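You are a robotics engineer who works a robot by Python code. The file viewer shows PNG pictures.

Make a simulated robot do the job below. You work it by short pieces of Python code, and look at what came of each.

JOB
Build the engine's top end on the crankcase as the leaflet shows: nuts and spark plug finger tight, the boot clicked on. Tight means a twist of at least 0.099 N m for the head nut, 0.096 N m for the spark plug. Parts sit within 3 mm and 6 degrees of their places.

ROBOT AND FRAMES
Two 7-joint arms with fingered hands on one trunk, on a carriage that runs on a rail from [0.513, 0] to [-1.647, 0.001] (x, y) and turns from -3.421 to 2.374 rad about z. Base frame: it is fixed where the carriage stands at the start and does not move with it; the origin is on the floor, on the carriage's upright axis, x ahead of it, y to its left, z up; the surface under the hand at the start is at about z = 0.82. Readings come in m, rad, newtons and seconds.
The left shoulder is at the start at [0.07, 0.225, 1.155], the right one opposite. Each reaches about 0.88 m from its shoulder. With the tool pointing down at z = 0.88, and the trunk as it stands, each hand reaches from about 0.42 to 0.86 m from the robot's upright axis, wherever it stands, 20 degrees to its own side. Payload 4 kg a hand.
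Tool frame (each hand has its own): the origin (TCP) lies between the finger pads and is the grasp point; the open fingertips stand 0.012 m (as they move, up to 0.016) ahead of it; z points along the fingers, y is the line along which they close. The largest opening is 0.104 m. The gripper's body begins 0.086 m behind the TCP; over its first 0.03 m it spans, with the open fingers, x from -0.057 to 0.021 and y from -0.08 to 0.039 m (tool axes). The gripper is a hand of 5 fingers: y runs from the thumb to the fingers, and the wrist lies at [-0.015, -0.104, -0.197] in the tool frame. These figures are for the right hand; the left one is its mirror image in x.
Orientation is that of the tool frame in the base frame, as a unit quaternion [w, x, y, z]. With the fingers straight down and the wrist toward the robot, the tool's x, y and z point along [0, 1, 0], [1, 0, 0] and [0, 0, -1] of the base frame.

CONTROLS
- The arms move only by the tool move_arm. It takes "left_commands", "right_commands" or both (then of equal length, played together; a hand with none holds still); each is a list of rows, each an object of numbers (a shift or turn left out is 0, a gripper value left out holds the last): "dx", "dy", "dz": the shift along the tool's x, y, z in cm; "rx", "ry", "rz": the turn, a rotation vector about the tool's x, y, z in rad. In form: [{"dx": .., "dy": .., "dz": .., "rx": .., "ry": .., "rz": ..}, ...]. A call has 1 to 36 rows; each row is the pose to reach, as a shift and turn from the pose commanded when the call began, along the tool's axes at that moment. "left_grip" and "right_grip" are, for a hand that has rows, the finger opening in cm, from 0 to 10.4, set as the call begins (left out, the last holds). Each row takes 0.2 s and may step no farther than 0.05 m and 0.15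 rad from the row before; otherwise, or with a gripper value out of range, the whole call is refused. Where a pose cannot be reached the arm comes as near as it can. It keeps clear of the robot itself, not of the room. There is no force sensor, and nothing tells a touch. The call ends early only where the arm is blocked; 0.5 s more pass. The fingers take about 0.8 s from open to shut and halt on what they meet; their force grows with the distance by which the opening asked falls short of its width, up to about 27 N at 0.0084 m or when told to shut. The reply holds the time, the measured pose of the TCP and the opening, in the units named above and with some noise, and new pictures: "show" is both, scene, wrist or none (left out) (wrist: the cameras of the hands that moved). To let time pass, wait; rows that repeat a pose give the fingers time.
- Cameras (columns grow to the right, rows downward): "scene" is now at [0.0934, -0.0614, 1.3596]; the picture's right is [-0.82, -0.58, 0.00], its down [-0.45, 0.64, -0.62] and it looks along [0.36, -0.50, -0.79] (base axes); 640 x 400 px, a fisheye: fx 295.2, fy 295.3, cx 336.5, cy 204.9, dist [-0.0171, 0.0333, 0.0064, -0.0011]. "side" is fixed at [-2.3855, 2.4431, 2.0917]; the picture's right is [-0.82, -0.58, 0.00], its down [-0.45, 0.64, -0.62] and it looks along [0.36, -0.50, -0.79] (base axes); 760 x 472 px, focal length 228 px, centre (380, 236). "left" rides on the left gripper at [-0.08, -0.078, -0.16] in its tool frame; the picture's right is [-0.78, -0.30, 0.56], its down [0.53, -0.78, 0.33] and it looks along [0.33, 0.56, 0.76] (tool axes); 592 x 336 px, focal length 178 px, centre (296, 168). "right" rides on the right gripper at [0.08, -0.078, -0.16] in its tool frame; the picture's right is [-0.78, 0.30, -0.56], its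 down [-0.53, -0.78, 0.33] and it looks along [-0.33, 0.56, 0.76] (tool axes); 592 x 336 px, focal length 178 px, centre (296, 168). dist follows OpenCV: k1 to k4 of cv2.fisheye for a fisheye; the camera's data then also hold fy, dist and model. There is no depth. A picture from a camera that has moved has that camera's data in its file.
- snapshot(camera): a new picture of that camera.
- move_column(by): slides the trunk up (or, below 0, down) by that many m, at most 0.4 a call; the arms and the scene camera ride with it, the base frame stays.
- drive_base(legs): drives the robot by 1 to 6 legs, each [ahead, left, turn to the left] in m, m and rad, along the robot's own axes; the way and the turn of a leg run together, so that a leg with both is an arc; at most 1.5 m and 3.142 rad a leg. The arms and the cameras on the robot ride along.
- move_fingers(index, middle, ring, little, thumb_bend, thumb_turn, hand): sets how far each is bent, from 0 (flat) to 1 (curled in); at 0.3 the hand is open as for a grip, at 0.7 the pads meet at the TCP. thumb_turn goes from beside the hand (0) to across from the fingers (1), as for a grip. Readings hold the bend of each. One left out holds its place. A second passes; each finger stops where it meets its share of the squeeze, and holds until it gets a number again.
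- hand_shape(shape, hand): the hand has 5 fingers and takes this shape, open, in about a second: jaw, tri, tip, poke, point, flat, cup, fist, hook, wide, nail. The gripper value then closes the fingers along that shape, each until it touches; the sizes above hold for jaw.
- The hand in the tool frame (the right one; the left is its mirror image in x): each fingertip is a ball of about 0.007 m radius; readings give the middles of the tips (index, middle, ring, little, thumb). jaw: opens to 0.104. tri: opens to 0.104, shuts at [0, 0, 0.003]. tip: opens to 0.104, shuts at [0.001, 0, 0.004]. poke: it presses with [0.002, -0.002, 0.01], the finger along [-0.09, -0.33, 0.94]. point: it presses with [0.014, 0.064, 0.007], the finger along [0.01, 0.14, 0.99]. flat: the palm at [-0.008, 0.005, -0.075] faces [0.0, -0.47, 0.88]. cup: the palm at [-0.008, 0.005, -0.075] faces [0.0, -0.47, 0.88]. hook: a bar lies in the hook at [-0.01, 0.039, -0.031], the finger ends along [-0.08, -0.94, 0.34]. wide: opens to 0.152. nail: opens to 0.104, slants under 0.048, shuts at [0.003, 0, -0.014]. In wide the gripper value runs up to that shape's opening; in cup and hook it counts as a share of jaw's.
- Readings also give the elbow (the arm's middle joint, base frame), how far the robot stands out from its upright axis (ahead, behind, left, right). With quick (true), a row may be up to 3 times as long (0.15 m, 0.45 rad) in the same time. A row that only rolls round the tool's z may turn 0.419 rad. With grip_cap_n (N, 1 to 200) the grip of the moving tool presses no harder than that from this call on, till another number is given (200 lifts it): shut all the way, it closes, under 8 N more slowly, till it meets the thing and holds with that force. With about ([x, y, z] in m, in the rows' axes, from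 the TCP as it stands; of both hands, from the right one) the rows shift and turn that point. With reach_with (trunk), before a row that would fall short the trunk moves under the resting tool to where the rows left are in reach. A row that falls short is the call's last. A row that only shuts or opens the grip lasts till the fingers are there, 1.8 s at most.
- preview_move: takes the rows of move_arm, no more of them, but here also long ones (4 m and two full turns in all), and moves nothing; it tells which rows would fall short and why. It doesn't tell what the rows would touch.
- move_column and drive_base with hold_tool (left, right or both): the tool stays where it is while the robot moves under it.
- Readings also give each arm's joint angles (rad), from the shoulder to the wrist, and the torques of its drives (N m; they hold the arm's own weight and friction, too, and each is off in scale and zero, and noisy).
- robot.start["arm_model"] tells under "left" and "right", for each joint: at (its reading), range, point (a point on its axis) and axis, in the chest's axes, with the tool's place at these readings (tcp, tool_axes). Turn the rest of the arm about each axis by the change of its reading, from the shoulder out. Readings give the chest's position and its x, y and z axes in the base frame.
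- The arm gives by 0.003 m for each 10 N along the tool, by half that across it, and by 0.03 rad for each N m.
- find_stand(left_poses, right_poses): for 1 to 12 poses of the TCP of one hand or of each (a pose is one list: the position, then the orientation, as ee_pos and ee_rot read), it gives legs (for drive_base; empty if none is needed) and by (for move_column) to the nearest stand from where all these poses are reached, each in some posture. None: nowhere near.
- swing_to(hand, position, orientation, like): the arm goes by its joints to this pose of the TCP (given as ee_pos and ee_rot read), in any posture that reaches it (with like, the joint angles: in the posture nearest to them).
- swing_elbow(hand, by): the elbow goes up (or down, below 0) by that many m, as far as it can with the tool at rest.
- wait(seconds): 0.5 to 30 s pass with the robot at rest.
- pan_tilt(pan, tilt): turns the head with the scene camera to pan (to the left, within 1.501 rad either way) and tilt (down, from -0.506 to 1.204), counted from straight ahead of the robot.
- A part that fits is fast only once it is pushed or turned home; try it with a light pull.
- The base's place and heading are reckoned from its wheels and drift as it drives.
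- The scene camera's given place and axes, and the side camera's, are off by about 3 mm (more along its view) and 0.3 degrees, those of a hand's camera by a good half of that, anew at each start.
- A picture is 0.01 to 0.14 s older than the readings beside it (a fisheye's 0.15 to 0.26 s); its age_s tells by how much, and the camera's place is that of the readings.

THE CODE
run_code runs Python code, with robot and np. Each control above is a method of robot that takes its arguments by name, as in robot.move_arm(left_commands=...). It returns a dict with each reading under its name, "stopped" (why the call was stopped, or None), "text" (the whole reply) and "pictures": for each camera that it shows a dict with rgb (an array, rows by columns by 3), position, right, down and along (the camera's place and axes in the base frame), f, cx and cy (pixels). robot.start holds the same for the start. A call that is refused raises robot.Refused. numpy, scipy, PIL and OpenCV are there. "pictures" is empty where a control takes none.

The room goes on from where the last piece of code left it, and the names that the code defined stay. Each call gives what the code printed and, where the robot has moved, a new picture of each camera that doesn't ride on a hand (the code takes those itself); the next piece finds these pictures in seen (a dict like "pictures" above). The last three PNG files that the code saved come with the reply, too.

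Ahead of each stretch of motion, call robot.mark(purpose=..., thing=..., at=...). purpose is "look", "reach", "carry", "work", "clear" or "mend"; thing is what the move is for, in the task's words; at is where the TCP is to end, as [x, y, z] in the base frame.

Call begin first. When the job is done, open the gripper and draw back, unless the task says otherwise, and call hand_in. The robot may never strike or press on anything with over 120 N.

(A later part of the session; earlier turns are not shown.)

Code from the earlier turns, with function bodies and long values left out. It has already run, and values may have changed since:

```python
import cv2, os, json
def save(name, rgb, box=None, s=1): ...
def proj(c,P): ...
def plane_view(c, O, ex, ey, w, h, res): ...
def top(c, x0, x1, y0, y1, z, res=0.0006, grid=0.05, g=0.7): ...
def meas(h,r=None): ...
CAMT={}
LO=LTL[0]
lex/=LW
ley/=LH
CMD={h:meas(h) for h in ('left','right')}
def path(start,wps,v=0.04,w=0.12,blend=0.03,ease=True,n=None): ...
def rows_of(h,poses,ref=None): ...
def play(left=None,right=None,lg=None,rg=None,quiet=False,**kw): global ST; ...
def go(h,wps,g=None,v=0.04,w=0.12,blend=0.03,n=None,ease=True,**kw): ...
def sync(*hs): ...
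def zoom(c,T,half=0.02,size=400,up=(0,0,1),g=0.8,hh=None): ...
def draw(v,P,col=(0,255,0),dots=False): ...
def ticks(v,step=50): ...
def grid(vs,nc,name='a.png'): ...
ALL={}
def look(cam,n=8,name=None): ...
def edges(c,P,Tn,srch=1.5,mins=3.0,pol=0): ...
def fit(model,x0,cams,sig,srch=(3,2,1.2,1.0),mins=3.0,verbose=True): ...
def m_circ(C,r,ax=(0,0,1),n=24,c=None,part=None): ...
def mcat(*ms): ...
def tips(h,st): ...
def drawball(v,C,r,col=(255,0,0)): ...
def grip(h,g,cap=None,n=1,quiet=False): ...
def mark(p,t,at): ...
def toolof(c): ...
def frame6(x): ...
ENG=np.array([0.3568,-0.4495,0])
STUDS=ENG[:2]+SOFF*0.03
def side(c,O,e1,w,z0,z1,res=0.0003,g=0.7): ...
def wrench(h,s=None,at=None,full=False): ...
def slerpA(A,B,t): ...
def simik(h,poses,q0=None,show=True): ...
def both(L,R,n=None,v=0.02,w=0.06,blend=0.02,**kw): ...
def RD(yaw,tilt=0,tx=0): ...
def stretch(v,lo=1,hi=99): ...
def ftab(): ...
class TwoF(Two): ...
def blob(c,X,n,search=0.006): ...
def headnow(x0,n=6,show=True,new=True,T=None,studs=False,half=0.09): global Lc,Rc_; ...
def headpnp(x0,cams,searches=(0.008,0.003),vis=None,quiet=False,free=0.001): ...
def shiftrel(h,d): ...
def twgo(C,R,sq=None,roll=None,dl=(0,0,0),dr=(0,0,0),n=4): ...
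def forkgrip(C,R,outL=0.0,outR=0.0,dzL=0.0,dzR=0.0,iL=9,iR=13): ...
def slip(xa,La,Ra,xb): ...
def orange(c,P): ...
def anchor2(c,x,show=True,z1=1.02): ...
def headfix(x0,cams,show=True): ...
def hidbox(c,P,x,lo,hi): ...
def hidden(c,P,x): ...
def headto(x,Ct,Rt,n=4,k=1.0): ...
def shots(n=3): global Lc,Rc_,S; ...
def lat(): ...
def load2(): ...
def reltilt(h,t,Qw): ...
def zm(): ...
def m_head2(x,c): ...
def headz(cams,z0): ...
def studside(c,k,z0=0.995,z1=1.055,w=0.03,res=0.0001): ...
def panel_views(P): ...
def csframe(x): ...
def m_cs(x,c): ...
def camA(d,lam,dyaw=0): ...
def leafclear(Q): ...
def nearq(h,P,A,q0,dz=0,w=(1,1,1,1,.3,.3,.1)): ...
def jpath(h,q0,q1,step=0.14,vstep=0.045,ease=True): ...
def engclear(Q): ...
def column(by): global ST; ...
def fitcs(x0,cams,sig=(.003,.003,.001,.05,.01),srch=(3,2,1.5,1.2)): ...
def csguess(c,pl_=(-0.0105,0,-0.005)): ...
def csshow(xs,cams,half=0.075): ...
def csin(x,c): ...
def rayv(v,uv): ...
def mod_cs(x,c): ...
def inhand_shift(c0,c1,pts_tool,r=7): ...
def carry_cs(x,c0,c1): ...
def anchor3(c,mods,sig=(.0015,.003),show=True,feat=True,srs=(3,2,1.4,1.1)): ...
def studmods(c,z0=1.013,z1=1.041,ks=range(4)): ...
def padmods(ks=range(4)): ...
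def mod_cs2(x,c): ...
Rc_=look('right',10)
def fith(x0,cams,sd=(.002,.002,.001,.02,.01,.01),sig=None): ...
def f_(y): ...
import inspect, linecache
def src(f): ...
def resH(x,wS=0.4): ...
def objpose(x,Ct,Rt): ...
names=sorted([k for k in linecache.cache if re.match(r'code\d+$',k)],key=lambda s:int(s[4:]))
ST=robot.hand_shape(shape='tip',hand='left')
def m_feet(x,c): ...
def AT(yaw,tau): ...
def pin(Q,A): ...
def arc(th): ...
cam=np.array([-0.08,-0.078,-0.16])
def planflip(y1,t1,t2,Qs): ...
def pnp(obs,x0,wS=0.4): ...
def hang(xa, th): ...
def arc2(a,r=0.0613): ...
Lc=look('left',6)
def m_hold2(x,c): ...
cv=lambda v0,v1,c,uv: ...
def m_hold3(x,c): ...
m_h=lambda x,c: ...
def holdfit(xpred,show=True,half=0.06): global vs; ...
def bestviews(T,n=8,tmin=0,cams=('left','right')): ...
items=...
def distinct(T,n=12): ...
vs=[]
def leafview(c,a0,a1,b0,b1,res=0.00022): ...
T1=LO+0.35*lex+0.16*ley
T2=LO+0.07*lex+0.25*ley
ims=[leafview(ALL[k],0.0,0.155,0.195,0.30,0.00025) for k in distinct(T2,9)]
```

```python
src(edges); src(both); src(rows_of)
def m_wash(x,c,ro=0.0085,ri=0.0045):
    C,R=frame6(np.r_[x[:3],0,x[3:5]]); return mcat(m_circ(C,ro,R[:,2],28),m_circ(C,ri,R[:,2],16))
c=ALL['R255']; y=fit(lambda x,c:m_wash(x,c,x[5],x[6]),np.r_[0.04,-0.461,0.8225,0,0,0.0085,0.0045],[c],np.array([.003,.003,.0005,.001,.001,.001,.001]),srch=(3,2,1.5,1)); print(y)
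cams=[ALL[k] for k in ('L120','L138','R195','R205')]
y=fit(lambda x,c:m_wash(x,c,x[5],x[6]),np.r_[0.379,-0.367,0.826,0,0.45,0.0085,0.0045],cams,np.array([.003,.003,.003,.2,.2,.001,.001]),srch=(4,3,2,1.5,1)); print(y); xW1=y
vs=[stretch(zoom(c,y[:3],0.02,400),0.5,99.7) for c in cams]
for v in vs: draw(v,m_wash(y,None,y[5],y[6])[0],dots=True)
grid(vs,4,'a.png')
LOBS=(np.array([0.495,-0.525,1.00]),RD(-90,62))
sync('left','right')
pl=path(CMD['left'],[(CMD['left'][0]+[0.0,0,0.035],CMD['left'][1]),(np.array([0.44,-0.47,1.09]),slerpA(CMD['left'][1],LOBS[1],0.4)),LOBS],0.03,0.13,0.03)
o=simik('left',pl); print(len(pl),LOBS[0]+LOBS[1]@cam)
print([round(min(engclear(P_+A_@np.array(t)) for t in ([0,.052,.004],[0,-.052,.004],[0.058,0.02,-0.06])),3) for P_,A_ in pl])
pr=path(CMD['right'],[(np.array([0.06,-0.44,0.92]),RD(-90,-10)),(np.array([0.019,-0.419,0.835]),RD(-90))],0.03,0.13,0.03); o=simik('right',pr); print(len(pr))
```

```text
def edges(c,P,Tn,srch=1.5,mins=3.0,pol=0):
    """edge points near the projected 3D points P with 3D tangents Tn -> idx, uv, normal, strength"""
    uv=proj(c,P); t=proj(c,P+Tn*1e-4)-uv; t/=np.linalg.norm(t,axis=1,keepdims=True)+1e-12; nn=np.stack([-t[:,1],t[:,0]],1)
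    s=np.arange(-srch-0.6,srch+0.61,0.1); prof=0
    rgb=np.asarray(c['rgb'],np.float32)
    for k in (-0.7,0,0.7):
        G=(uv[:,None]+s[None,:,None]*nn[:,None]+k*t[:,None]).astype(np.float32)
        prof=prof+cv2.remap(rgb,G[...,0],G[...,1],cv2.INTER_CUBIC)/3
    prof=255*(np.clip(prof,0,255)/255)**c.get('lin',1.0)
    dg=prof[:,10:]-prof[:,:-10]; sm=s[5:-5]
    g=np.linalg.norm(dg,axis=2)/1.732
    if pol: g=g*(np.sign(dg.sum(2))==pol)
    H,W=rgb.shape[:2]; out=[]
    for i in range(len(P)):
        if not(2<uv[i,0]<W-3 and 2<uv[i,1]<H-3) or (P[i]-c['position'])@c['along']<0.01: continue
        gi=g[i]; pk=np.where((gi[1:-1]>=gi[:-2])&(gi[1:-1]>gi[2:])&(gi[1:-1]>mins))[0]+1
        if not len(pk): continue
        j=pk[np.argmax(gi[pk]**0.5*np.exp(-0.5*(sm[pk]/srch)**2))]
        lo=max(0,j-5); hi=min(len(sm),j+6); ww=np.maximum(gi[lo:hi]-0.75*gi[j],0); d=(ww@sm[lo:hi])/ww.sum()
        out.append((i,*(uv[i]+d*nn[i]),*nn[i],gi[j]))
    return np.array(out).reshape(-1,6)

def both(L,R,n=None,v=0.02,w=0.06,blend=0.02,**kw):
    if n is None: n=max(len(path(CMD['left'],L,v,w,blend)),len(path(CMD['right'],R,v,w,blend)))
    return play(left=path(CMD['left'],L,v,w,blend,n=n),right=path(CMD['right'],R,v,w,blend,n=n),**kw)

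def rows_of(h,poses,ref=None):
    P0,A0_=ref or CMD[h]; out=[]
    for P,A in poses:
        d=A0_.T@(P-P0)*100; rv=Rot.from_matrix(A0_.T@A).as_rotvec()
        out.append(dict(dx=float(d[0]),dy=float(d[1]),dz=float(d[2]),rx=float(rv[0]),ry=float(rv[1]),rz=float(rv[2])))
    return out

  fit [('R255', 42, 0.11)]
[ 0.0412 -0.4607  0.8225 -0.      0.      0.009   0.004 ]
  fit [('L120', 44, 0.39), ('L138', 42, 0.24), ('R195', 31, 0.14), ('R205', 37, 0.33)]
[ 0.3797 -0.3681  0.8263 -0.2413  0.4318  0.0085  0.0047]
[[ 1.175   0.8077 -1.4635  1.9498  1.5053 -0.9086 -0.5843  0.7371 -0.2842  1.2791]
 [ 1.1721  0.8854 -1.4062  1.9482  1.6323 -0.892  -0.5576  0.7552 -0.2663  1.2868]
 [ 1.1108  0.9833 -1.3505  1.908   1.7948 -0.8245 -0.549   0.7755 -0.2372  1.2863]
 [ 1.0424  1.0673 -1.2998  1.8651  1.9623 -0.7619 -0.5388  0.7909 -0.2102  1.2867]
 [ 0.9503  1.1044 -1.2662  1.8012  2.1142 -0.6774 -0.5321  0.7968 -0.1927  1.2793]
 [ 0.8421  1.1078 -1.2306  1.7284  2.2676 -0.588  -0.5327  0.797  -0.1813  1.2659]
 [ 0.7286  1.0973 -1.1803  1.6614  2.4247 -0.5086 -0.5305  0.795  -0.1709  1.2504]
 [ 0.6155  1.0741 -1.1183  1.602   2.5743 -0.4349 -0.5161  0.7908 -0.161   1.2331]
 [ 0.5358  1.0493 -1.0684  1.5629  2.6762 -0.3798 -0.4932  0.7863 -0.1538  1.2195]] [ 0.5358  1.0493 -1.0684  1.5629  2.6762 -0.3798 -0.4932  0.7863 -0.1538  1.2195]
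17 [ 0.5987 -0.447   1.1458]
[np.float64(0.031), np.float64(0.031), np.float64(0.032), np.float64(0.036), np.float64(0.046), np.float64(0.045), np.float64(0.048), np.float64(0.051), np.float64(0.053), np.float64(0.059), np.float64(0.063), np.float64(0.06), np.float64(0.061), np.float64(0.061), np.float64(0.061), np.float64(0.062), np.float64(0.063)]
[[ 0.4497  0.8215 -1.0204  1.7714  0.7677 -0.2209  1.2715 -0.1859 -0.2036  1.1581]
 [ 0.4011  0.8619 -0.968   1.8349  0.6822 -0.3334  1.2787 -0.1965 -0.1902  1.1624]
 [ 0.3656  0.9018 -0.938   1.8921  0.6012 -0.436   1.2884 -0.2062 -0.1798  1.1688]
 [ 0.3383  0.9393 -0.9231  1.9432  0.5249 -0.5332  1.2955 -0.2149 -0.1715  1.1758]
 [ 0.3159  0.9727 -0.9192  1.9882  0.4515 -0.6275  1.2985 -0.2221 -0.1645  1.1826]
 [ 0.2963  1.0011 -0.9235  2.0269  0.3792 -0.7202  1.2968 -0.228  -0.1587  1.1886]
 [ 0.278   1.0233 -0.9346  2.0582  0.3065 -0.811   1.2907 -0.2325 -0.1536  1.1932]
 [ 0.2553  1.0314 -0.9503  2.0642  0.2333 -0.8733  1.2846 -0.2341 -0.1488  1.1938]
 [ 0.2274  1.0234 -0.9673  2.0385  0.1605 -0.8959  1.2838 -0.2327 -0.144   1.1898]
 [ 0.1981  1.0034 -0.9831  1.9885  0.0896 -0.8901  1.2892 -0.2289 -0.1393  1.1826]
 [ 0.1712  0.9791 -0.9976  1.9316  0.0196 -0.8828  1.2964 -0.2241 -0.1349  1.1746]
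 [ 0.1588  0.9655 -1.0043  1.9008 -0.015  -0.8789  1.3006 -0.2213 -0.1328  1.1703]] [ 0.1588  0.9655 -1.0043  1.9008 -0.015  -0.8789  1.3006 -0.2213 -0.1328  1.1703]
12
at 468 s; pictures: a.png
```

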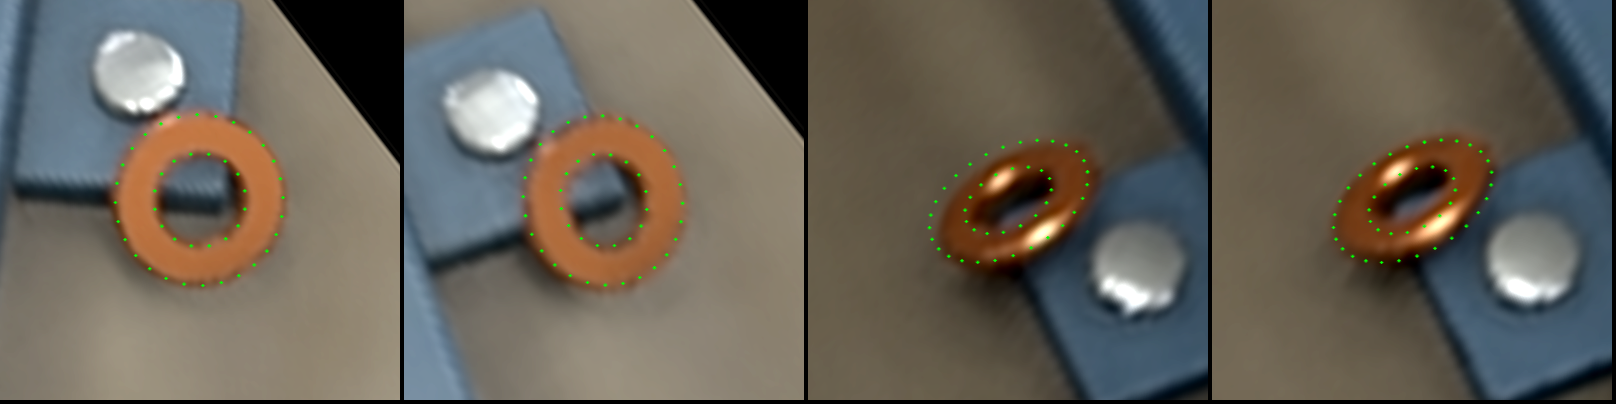

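```python
LOBS=(np.array([0.512,-0.528,0.985]),RD(-170))
Lw=[(CMD['left'][0]+[0.0,0,0.035],CMD['left'][1]),(np.array([0.50,-0.49,1.07]),LOBS[1]),LOBS]
W4=np.array([0.0195,-0.4185,0.822])
Rw=[(np.array([0.07,-0.445,0.92]),RD(-90,-12)),(W4+[-0.003,0,0.014],RD(-90))]
pl=path(CMD['left'],Lw,0.03,0.13,0.02,n=13); pr=path(CMD['right'],Rw,0.03,0.13,0.03,n=13)
print([round(min(engclear(P_+A_@np.array(t)) for t in ([0,.052,.004],[0,-.052,.004],[0.058,0.02,-0.06])),3) for P_,A_ in pl])
mark('reach','washer',W4)
r=play(left=pl,right=pr,rg=2.7); cs=shots(6); print(ST['right_fingertips'])
def wfit(x0,cams,sig=(.003,.003,.0003,.001,.001),srch=(4,3,2,1.5,1),**kw):
    return fit(lambda x,c:m_wash(x,c,0.0088,0.0043),x0,cams,np.array(sig),srch=srch,**kw)
xw=wfit(np.r_[W4[:2],0.8225,0,0],[Rc_]); print(xw, tips('right',ST)[[0,4]])
v=zoom(Rc_,xw[:3]+[0,0,0.01],0.04,700); draw(v,m_wash(xw,None)[0],dots=True)
for t in tips('right',ST)[[0,4]]: drawball(v,t,0.007)
v2=zoom(Lc,np.r_[ENG[:2],1.035],0.06,700)
save('a.png',np.hstack([v['rgb'],v2['rgb']]))
```

```text
[np.float64(0.031), np.float64(0.031), np.float64(0.027), np.float64(0.032), np.float64(0.023), np.float64(0.02), np.float64(0.035), np.float64(0.053), np.float64(0.05), np.float64(0.036), np.float64(0.034), np.float64(0.041), np.float64(0.046)]
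t 471.6 stopped: None
  left [ 0.5094 -0.5286  0.9852] err [-2.6 -0.6  0.2] [ 0.1 -0.1 -0.3] gap 0.0826 F [ 0.1 -0.   0.1] q [1.06, 0.9, -1.39, 1.47, 1.87, -0.96, -1.12]
  right [ 0.0156 -0.4196  0.8381] err [-0.9 -1.1  2.1] [ 0. -0. -0.] gap 0.0273 F [ 0.3 -1.  -1.6] q [0.13, 0.97, -0.97, 1.9, -0.0, -0.87, 1.28]
[[0.002, 0.0201, -0.0141], [-0.0092, -0.0042, -0.0465], [-0.025, -0.0074, -0.0544], [-0.0357, -0.0085, -0.0622], [0.0018, -0.0213, -0.0144]]
  fit [('R502', 44, 0.35)]
[ 0.0174 -0.4195  0.8224  0.     -0.0001] [[ 0.0176 -0.4397  0.8522]
 [ 0.0174 -0.3983  0.8525]]
at 472 s; pictures: scene, side, a.png
```

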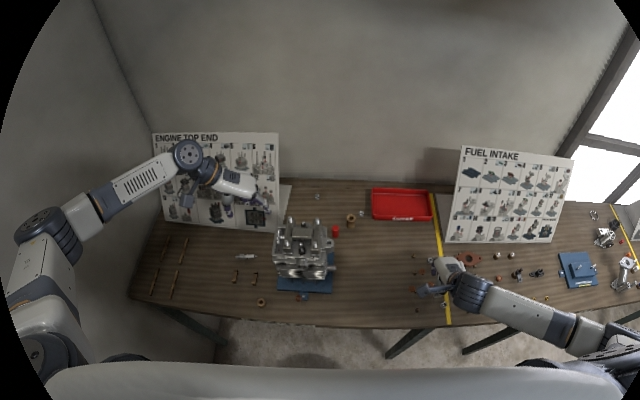

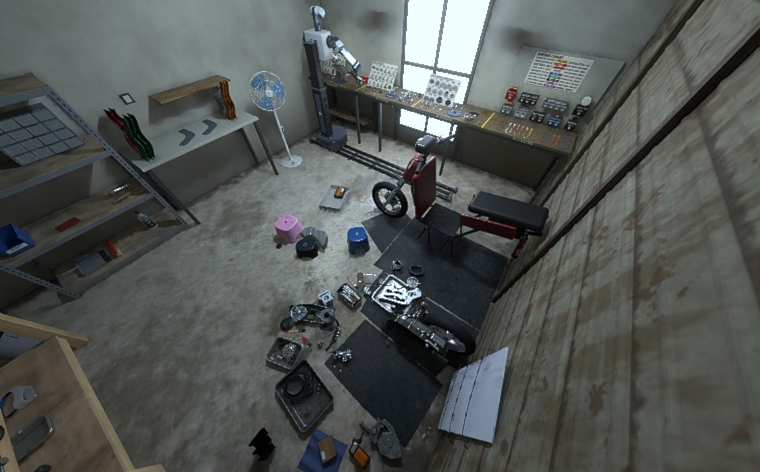

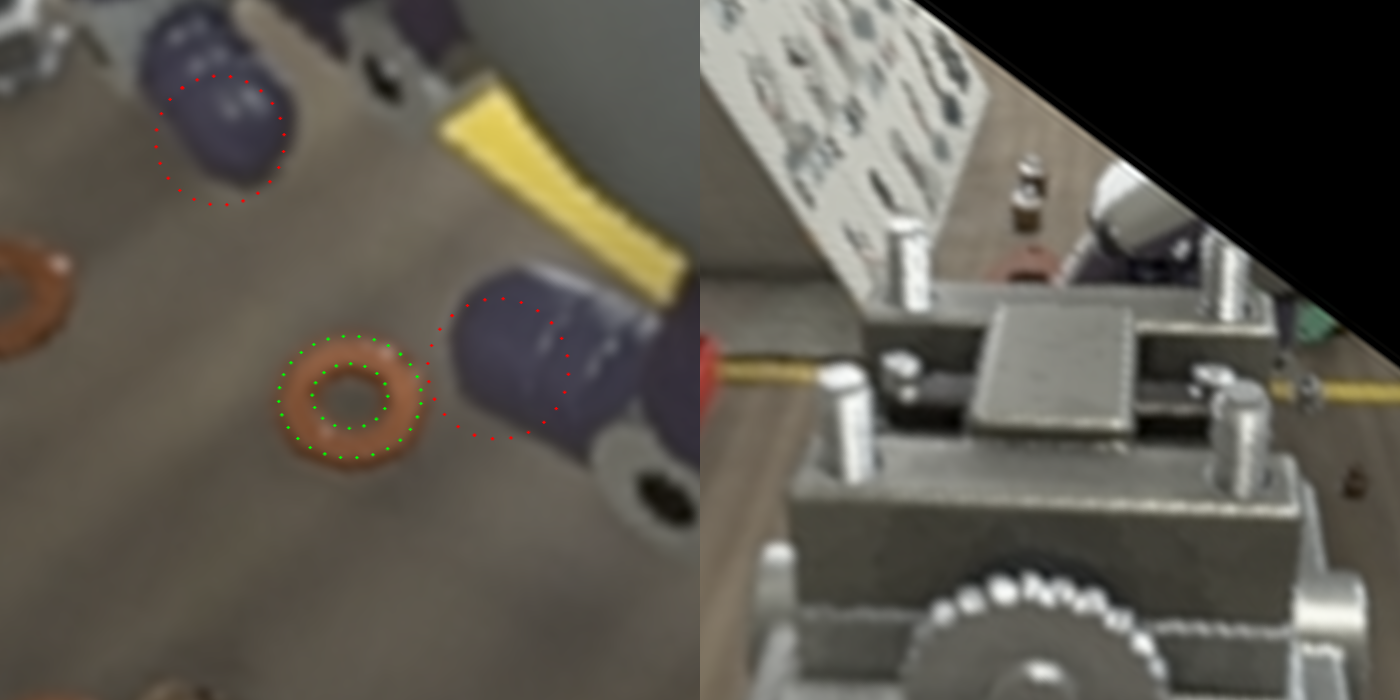

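```python
def relmove(h,d,A=None):
    P0,Ac=CMD[h]; return (P0+np.asarray(d,float),Ac if A is None else A)
Pm,Am=meas('right'); F0r=wrench('right')
tg=relmove('right',[0.0003,-0.0003,0.8125-Pm[2]+0.001])
r=go('right',[tg],n=4); Rc_=look('right',6); print(ST['right_fingertips'],wrench('right')-F0r)
xw=wfit(xw,[Rc_]); print(xw, tips('right',ST)[[0,4]])
v=zoom(Rc_,xw[:3]+[0,0,0.004],0.03,700); draw(v,m_wash(xw,None)[0],dots=True)
for t in tips('right',ST)[[0,4]]: drawball(v,t,0.007)
save('a.png',v['rgb'])
```

```text
t 472.7 stopped: None
  right [ 0.0158 -0.4193  0.8134] err [-1.  -0.5  2. ] [ 0.1 -0.1 -0. ] gap 0.0273 F [ 0.2 -0.5 -1.2] q [0.12, 0.92, -0.97, 1.82, -0.04, -0.82, 1.28]
[[0.002, 0.0201, -0.0141], [-0.0092, -0.0042, -0.0465], [-0.025, -0.0074, -0.0544], [-0.0357, -0.0085, -0.0622], [0.0018, -0.0213, -0.0144]] [-0.1195  0.4502  0.424 ]
  fit [('R503', 43, 0.32)]
[ 0.0183 -0.4194  0.8223  0.0001 -0.0001] [[ 0.0178 -0.4394  0.8275]
 [ 0.0176 -0.398   0.8278]]
at 473 s; pictures: scene, side, a.png
```

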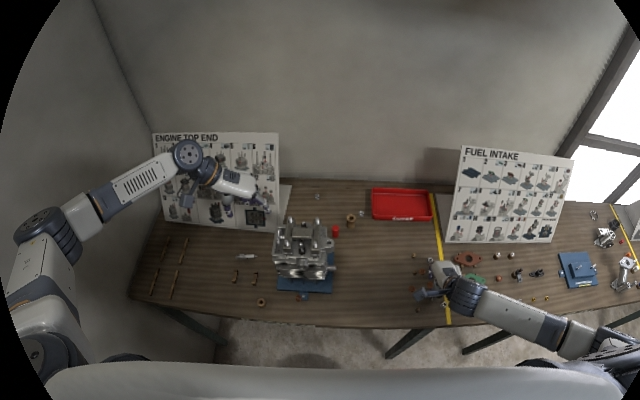

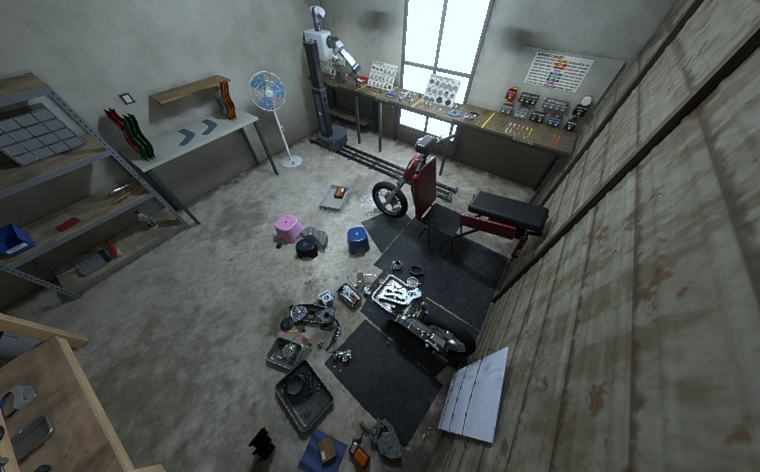

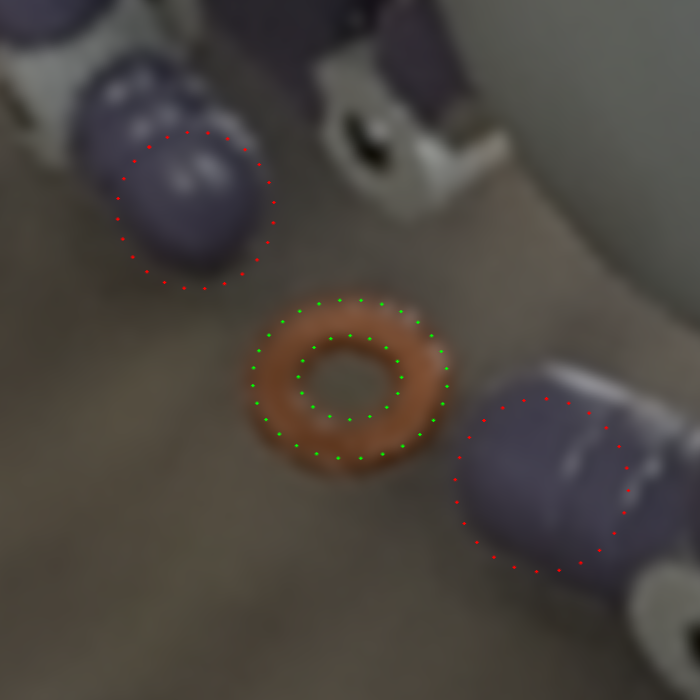

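```python
tg=relmove('right',[0.0004,-0.0004,-0.002])
r=play(right=[tg]); print(ST['right_fingertips'],wrench('right')-F0r)
```

```text
t 473.4 stopped: None
  right [ 0.0175 -0.4201  0.8124] err [ 0.3 -0.9  3. ] [-0.1 -0.1 -0. ] gap 0.0276 F [ 0.9 -0.5 -4.9] q [0.12, 0.92, -0.97, 1.82, -0.05, -0.82, 1.28]
[[0.0017, 0.0202, -0.0132], [-0.0092, -0.0042, -0.0465], [-0.025, -0.0074, -0.0544], [-0.0357, -0.0085, -0.0622], [0.0018, -0.0213, -0.0144]] [ 0.557   0.4699 -3.2234]
at 473 s; pictures: scene, side
```

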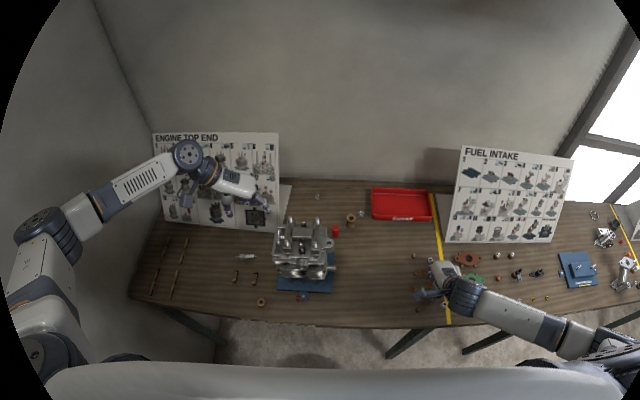

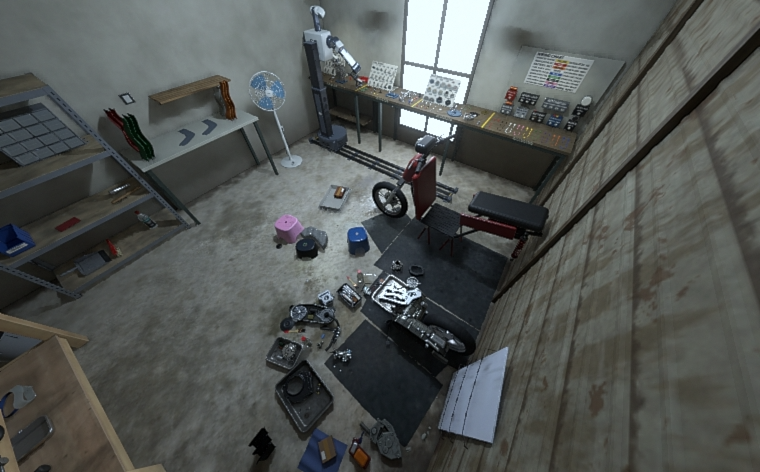

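```python
r=grip('right',0,cap=5); Rp=look('right',5)
mark('carry','washer',np.r_[STUDS[3],1.04])
r=play(right=[relmove('right',[0,0,z]) for z in (0.004,0.011,0.019)]); Rc_=look('right',6); print(ST['right_fingertips'])
vs=[]
for c in (Rp,Rc_):
    Q=tips('right',c['st'])[[0,4]]; v=stretch(zoom(c,Q.mean(0),0.025,700),0.5,99.7); vs.append(v)
    for t in Q: drawball(v,t,0.007)
grid(vs,2,'a.png')
```

```text
t 474.2 stopped: None
  right [ 0.0179 -0.4205  0.8123] err [ 0.7 -1.3  2.9] [-0.1 -0.1 -0. ] gap 0.0175 F [ 0.   0.6 -4.3] q [0.12, 0.92, -0.97, 1.82, -0.05, -0.82, 1.28]
   tips [[0.0034, 0.014, -0.0137], [-0.0092, -0.0042, -0.0465], [-0.025, -0.0074, -0.0544], [-0.0357, -0.0085, -0.0622], [0.0032, -0.016, -0.0147]]
t 475.3 stopped: None
  right [ 0.0184 -0.4187  0.8288] err [1.2 0.5 0.4] [ 0.  -0.1 -0. ] gap 0.0089 F [-0.   0.  -0.6] q [0.12, 0.94, -0.96, 1.87, -0.02, -0.86, 1.27]
[[0.0041, 0.009, -0.0125], [-0.0092, -0.0041, -0.0501], [-0.0248, -0.008, -0.0591], [-0.0354, -0.0078, -0.0648], [0.0035, -0.0176, -0.014]]
at 475 s; pictures: scene, side, a.png
```

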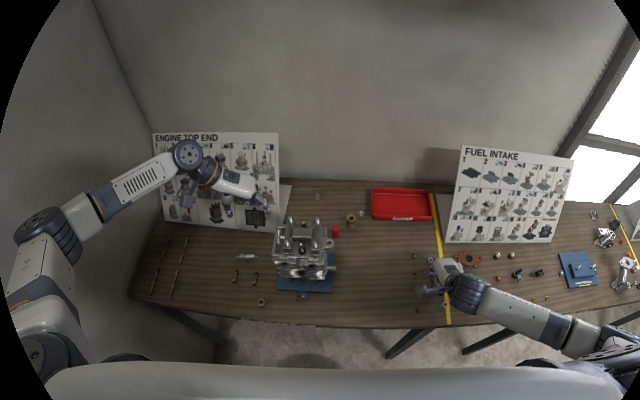

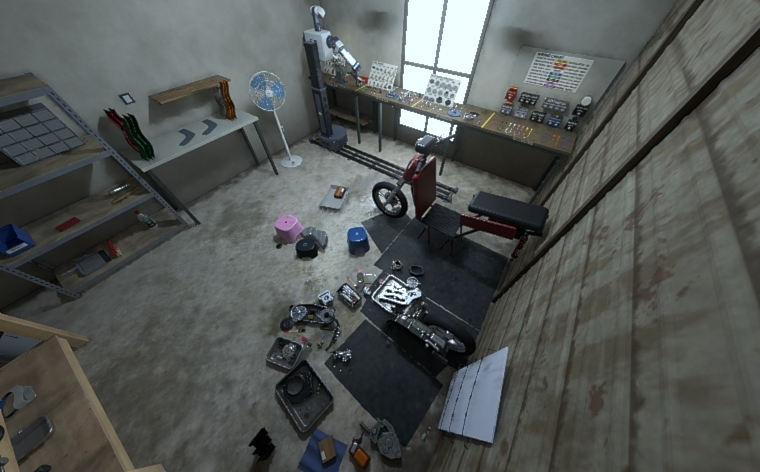

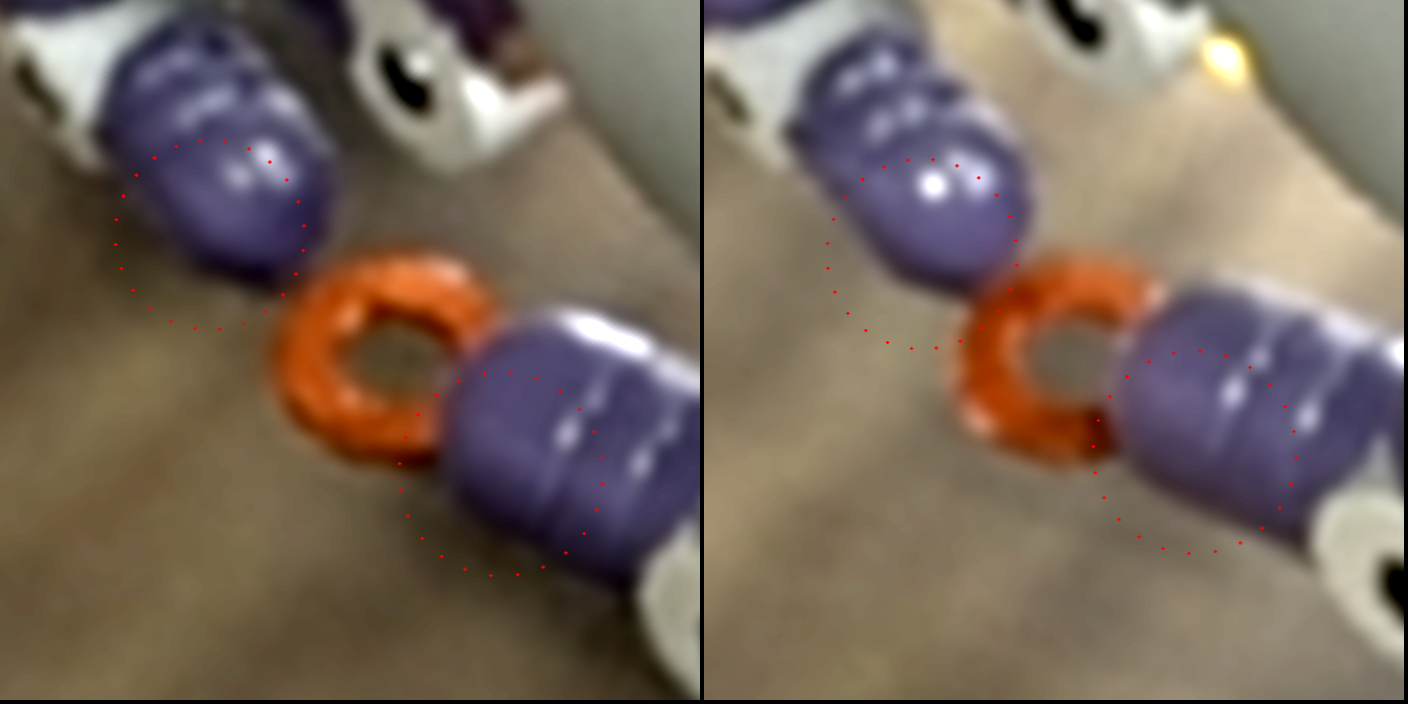

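```python
def copper(c):
    a=np.asarray(c['rgb'],np.float32)+2; return (a[...,0]-a[...,1])/(a[...,0]+a[...,1])
def wmask_pts(x,th=0.002,ro=0.009,ri=0.0045):
    C,R=frame6(np.r_[x[:3],0,x[3:5]]); return C,R
def wcam(c):
    d=dict(c); m=copper(c); d['rgb']=np.repeat(np.clip(m*900,0,255)[...,None],3,2); return d
def m_wsil(x,c,ro=0.009,ri=0.0044,th=0.0018):
    """outline of a thick ring as seen from c"""
    C,R=frame6(np.r_[x[:3],0,x[3:5]]); n=R[:,2]; out=[]
    e=c['position']-C; s=np.sign(e@n); e=e-n*(e@n); e/=np.linalg.norm(e)
    for r,k,sg in ((ro,28,-1),(ri,16,1)):
        P,T=m_circ(C,r,n,k); rad_=(P-C)/r; P=P+(sg*s*np.sign(rad_@e)*th/2)[:,None]*n; out.append((P,T))
    return mcat(*out)
def wfit2(x0,cams,sig=(.003,.003,.001,.3,.3),srch=(3,2,1.5,1)):
    return fit(m_wsil,x0,[wcam(c) for c in cams],np.array(sig),srch=srch,mins=15)
def wshow(x,cams,half=0.02,size=600,h='right',T=None,extra=None):
    vs=[]
    for c in cams:
        v=stretch(zoom(c,x[:3] if T is None else T,half,size),0.5,99.7); draw(v,m_wsil(x,c)[0],dots=True); vs.append(v)
        if extra: extra(v,c)
    grid(vs,len(vs),'a.png'); return vs
Q=tips('right',Rp['st'])[[0,4]].mean(0); xa=wfit2(np.r_[Q[:2],0.8215,0,0],[Rp]); print(xa,Q)
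Q=tips('right',ST)[[0,4]].mean(0); xb_=wfit2(np.r_[Q-[0,0,0.005],0,0],[Rc_]); print(xb_,Q)
vs=[wshow(xa,[Rp])[0],wshow(xb_,[Rc_])[0]]; m=np.clip(copper(Rc_)*900,0,255); vs.append(zoom(wcam(Rc_),xb_[:3],0.02,600)); grid(vs,3,'a.png')
```

```text
fit [('R504', 24, 0.25)]
[ 0.0228 -0.4195  0.8214  0.2707 -0.1078] [ 0.0212 -0.4195  0.8265]
  fit [('R505', 33, 0.12)]
[ 0.019  -0.415   0.8369  0.0661 -0.0636] [ 0.0222 -0.4144  0.8421]
at 475 s; pictures: a.png
```

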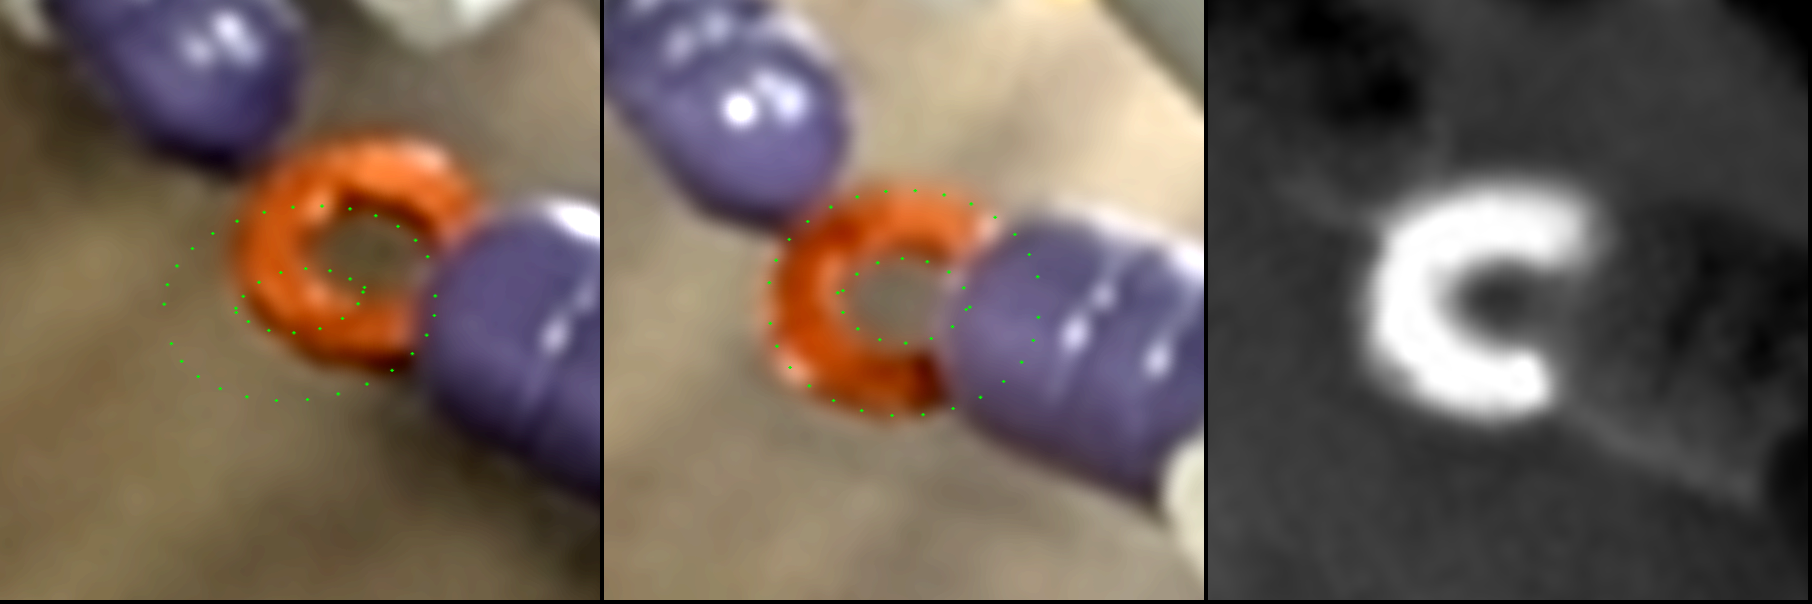

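```python
def camof(h,P,A):
    p,R=CAMT[h]; R=A@R
    return dict(position=P+A@p,right=R[:,0],down=R[:,1],along=R[:,2],f=178.,cx=296.,cy=168.,cam=h)
c_=camof('left',*meas('left')); print(proj(c_,np.r_[STUDS[2],1.045]),proj(Lc,np.r_[STUDS[2],1.045]))
for yaw,tilt,P in ((-180,8,(0.51,-0.53,0.99)),(-190,0,(0.515,-0.515,0.985)),(-185,10,(0.505,-0.525,0.98)),(-180,15,(0.505,-0.53,0.985))):
    A=RD(yaw,tilt); P=np.array(P); c_=camof('left',P,A)
    print(yaw,tilt,c_['position'].round(3),[proj(c_,np.r_[s,1.07]).round().tolist() for s in STUDS],round(engclear(P+A@[0,.052,.004]),3),simik('left',[(P,A)],show=False)[-1].round(2))
o=simik('right',path(CMD['right'],[(np.array([0.06,-0.43,0.95]),RD(-88)),(np.array([0.25,-0.47,1.07]),RD(-85)),(np.r_[STUDS[1],1.05],RD(-85))]))
```

```text
[324.351   -2.7858] [321.46    -0.7444]
-180 8 [ 0.609 -0.449  1.138] [[311.0, 25.0], [269.0, 67.0], [298.0, 15.0], [264.0, 52.0]] 0.039 [ 1.01  0.86 -1.31  1.33  2.07 -1.1  -1.45  0.75 -0.26  1.25]
-190 0 [ 0.605 -0.449  1.146] [[267.0, 31.0], [230.0, 77.0], [251.0, 21.0], [221.0, 60.0]] 0.035 [ 1.08  0.84 -1.38  1.37  1.95 -1.19 -1.46  0.75 -0.27  1.26]
-185 10 [ 0.616 -0.451  1.124] [[293.0, 30.0], [254.0, 73.0], [281.0, 25.0], [250.0, 61.0]] 0.029 [ 0.99  0.83 -1.3   1.28  2.11 -1.15 -1.57  0.74 -0.26  1.25]
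-180 15 [ 0.621 -0.449  1.12 ] [[315.0, 33.0], [274.0, 73.0], [305.0, 28.0], [272.0, 62.0]] 0.036 [ 0.95  0.84 -1.25  1.26  2.19 -1.13 -1.57  0.75 -0.25  1.24]
[[ 0.1407  0.9602 -0.9578  1.9271  0.0133 -0.901   1.2522 -0.2194 -0.1287  1.1697]
 [ 0.1811  0.9843 -0.9503  2.0304  0.0765 -0.9928  1.2176 -0.2241 -0.136   1.1781]
 [ 0.2294  0.9973 -0.9383  2.1231  0.1424 -1.0876  1.1838 -0.2265 -0.1449  1.1843]
 [ 0.2876  0.9746 -0.9298  2.1916  0.197  -1.1934  1.1504 -0.2215 -0.1576  1.182 ]
 [ 0.354   0.8964 -0.9365  2.2231  0.2222 -1.3133  1.1204 -0.2039 -0.1766  1.1676]
 [ 0.4235  0.796  -0.9514  2.2316  0.2333 -1.432   1.0976 -0.1791 -0.1997  1.1517]
 [ 0.4936  0.6908 -0.968   2.2252  0.241  -1.5419  1.0816 -0.1505 -0.2246  1.1397]
 [ 0.563   0.5837 -0.9848  2.204   0.2472 -1.6398  1.0715 -0.119  -0.2501  1.1326]
 [ 0.6307  0.4767 -1.      2.1685  0.2532 -1.7237  1.0657 -0.0857 -0.2746  1.1305]
 [ 0.6837  0.3708 -1.0242  2.1111  0.2425 -1.7783  1.0695 -0.0511 -0.294   1.1305]
 [ 0.7126  0.2677 -1.0647  2.0275  0.2072 -1.7932  1.0869 -0.0165 -0.3053  1.1291]
 [ 0.7328  0.1674 -1.1049  1.928   0.1706 -1.7876  1.108   0.0179 -0.3122  1.129 ]
 [ 0.7514  0.0687 -1.1382  1.8174  0.1405 -1.7708  1.1279  0.0519 -0.3165  1.1313]
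 [ 0.7605  0.0195 -1.1526  1.7577  0.1276 -1.7583  1.1375  0.0688 -0.3178  1.1334]] [ 0.7605  0.0195 -1.1526  1.7577  0.1276 -1.7583  1.1375  0.0688 -0.3178  1.1334]
at 475 s; pictures: none, as the robot has not moved
```

```python
def wtool(c,x):
    P,A=toolof(c); return A.T@(x[:3]-P)
pw=wtool(Rc_,xb_); print(pw)
AW=RD(-85); LOBS=(np.array([0.505,-0.525,0.98]),RD(-185,10))
k=1; tgt=np.r_[STUDS[k],1.054]-AW@pw
pr=path(CMD['right'],[(np.array([0.05,-0.425,0.95]),RD(-88)),(np.array([0.25,-0.47,1.075]),AW),(tgt+[-0.03,0,0.014],AW),(tgt,AW)],0.04,0.12,0.03)
pl=path(CMD['left'],[LOBS],n=6)
mark('carry','washer',tgt)
r=play(left=pl,right=pr); cs=shots(6); print(ST['right_fingertips'])
Pm,Am=meas('right'); xp=np.r_[Pm+Am@pw,0,0]
vs=[]
for c in (Rc_,Lc):
    v=stretch(zoom(c,np.r_[STUDS[k],1.045],0.03,800),0.5,99.7); draw(v,m_wsil(xp,c)[0],dots=True); draw(v,mcat(*studmods(c,1.03,1.044))[0],(255,0,0),dots=True); vs.append(v)
grid(vs,2,'a.png')
```

```text
[ 0.0028 -0.0043 -0.006 ]
t 478.7 stopped: None
  left [ 0.5034 -0.5245  0.978 ] err [-1.6  0.5 -2. ] [0.2 0.1 0. ] gap 0.0826 F [-0.3  0.  -0.4] q [0.98, 0.82, -1.28, 1.27, 2.09, -1.16, -1.57]
  right [ 0.3851 -0.487   1.0486] err [ 0.7 -3.   0.6] [ 0.1 -0.1  0.2] gap 0.0 F [ 0.3 -0.9 -1.1] q [0.77, 0.03, -1.16, 1.74, 0.14, -1.74, 1.14]
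[[0.0045, 0.0031, -0.0137], [-0.0076, -0.004, -0.0532], [-0.0253, -0.0067, -0.0605], [-0.0361, -0.008, -0.0674], [0.0023, -0.0075, -0.0153]]
at 479 s; pictures: scene, side, a.png
```

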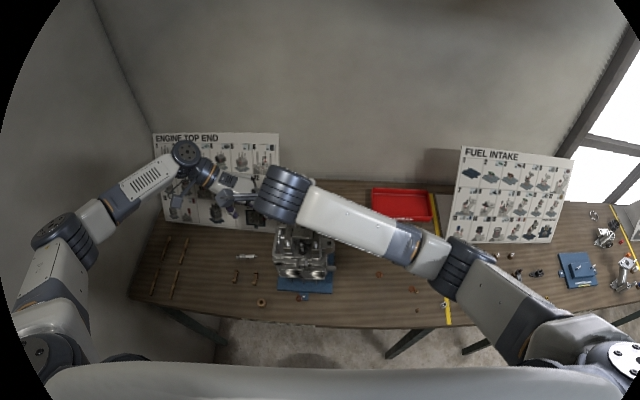

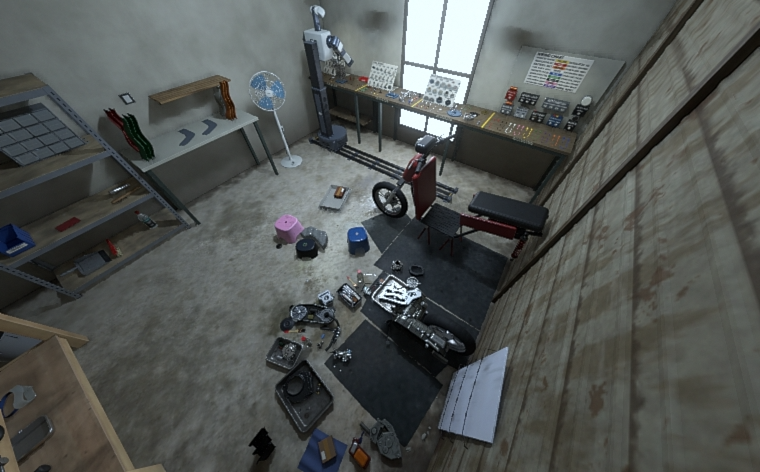

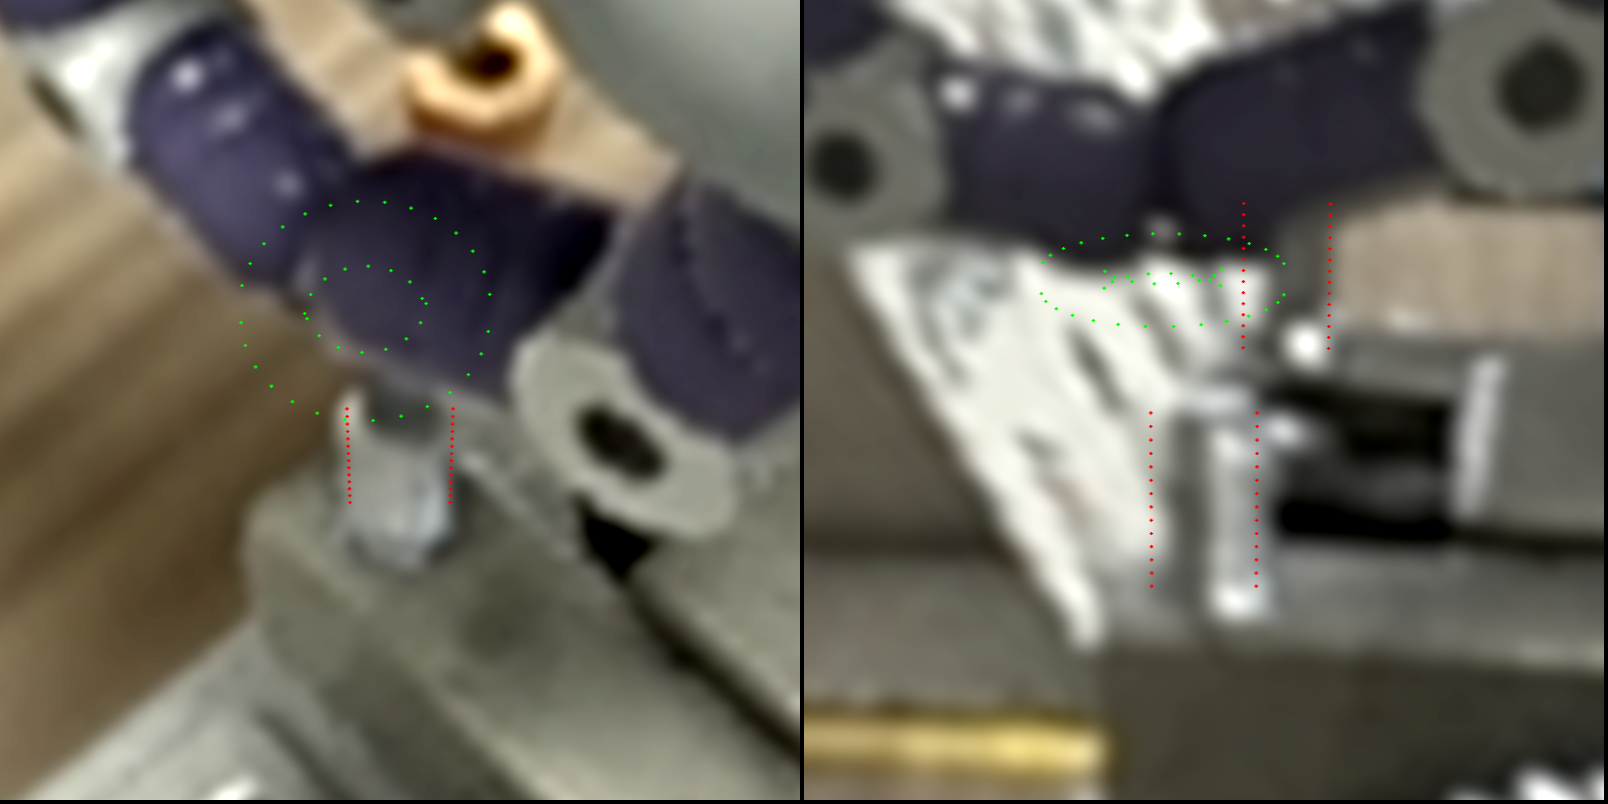

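```python
Lc=look('left',16); S=look('scene',6)
top(S,-0.05,0.30,-0.56,-0.30,0.822,res=0.0005,grid=0.02).save('b.png')
Q=tips('right',ST)[[0,4]]; Pm,Am=meas('right')
a=side(Lc,Q.mean(0)-0.04*np.array([0,1,0]),np.array([0,1.,0]),0.08,1.04,1.09,0.00006,g=0.5)
save('a.png',a); print(Q)
```

```text
[[ 0.3898 -0.4897  1.0623]
 [ 0.3867 -0.4794  1.0639]]
at 479 s; pictures: b.png, a.png
```

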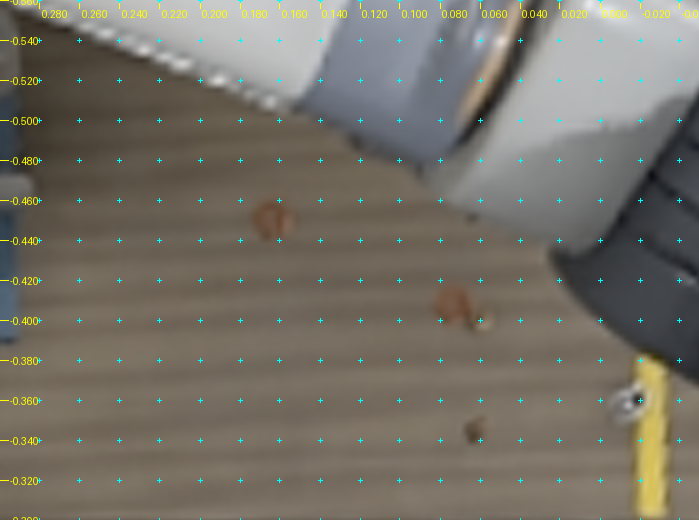

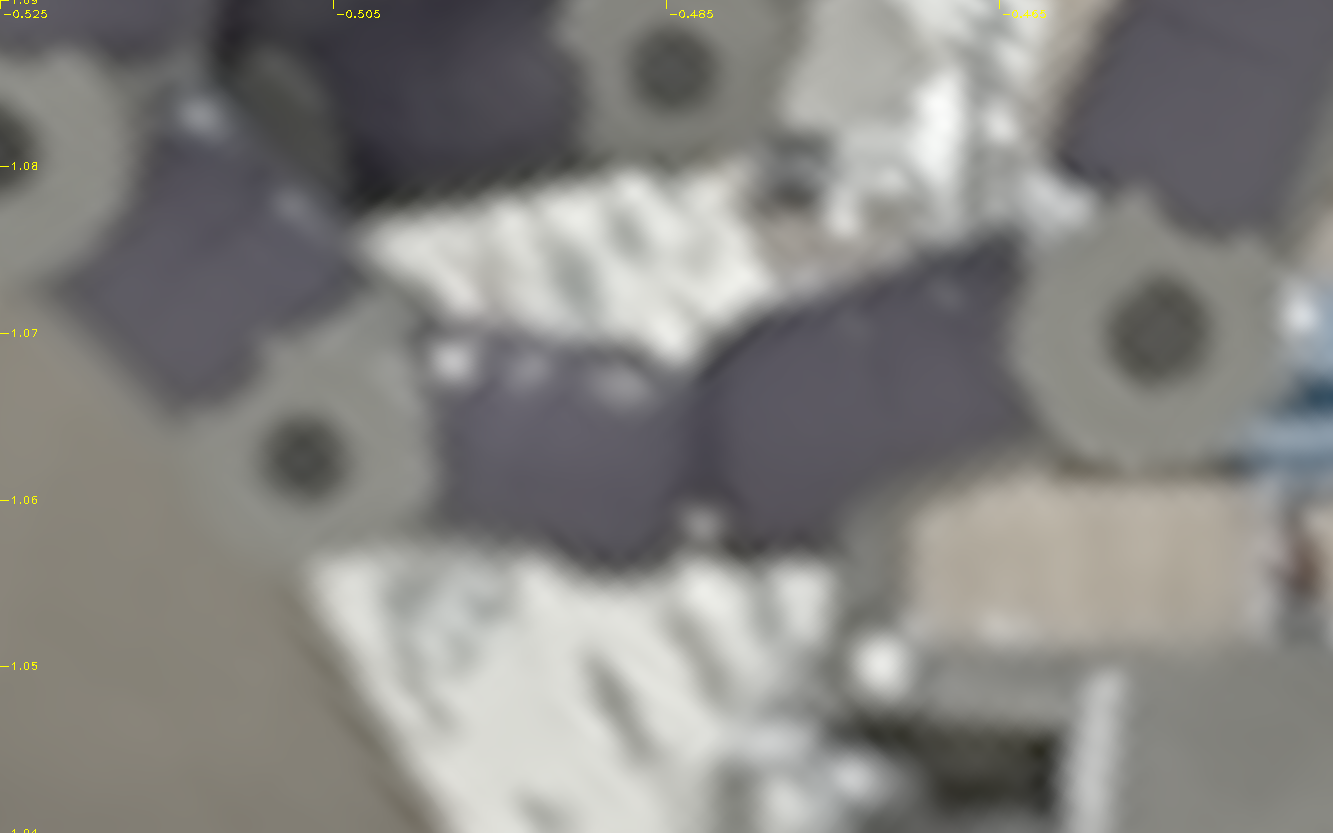

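```python
R4,R5,R3=ALL['R504'],ALL['R505'],ALL['R503']
def wcen(c,X,rad_px=14):
    u,v=proj(c,X); m=np.clip(copper(c)-0.17,0,0.1); yy,xx=np.mgrid[:m.shape[0],:m.shape[1]]; m=m*((xx-u)**2+(yy-v)**2<rad_px**2); return (m*xx).sum()/m.sum(),(m*yy).sum()/m.sum()
x3=wfit2(np.r_[0.018,-0.4194,0.8215,0,0],[R3],sig=(.003,.003,.0001,.001,.001)); 
x4=wfit2(np.r_[0.019,-0.420,0.8215,0,0],[R4],sig=(.003,.003,.0001,.3,.3)); print(x3,x4, wtool(R3,x3),wtool(R4,x4),wtool(R5,xb_))
vs=[]
for c in (R3,R4,R5):
    P,A=toolof(c); v=stretch(zoom(c,P+A@np.array([0.002,-0.002,-0.010]),0.028,640,up=-A[:,2]),0.5,99.7); ticks(v,40); vs.append(v)
    for t in c['st']['right_fingertips'][::4]: drawball(v,P+A@np.array(t),0.007)
grid(vs,3,'a.png')
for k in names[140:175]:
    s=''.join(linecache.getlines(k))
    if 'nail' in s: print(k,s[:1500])
```

```text
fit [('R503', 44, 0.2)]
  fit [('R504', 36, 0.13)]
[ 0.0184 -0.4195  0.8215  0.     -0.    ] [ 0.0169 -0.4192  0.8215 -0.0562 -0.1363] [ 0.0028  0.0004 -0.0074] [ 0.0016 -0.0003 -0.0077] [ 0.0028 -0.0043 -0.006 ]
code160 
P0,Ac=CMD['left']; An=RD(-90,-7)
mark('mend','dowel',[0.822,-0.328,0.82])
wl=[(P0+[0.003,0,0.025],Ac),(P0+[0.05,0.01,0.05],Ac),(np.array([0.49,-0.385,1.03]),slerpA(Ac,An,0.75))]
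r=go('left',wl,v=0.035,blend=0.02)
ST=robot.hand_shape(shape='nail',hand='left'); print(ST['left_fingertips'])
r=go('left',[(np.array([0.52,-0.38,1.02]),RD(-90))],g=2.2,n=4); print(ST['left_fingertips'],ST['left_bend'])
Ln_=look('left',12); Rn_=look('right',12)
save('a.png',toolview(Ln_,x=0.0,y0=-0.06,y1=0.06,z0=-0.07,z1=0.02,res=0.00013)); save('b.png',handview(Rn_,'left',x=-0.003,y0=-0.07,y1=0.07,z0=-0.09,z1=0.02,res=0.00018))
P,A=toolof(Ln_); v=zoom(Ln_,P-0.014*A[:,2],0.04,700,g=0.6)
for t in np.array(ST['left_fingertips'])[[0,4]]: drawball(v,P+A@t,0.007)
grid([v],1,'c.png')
at 479 s; pictures: a.png
```

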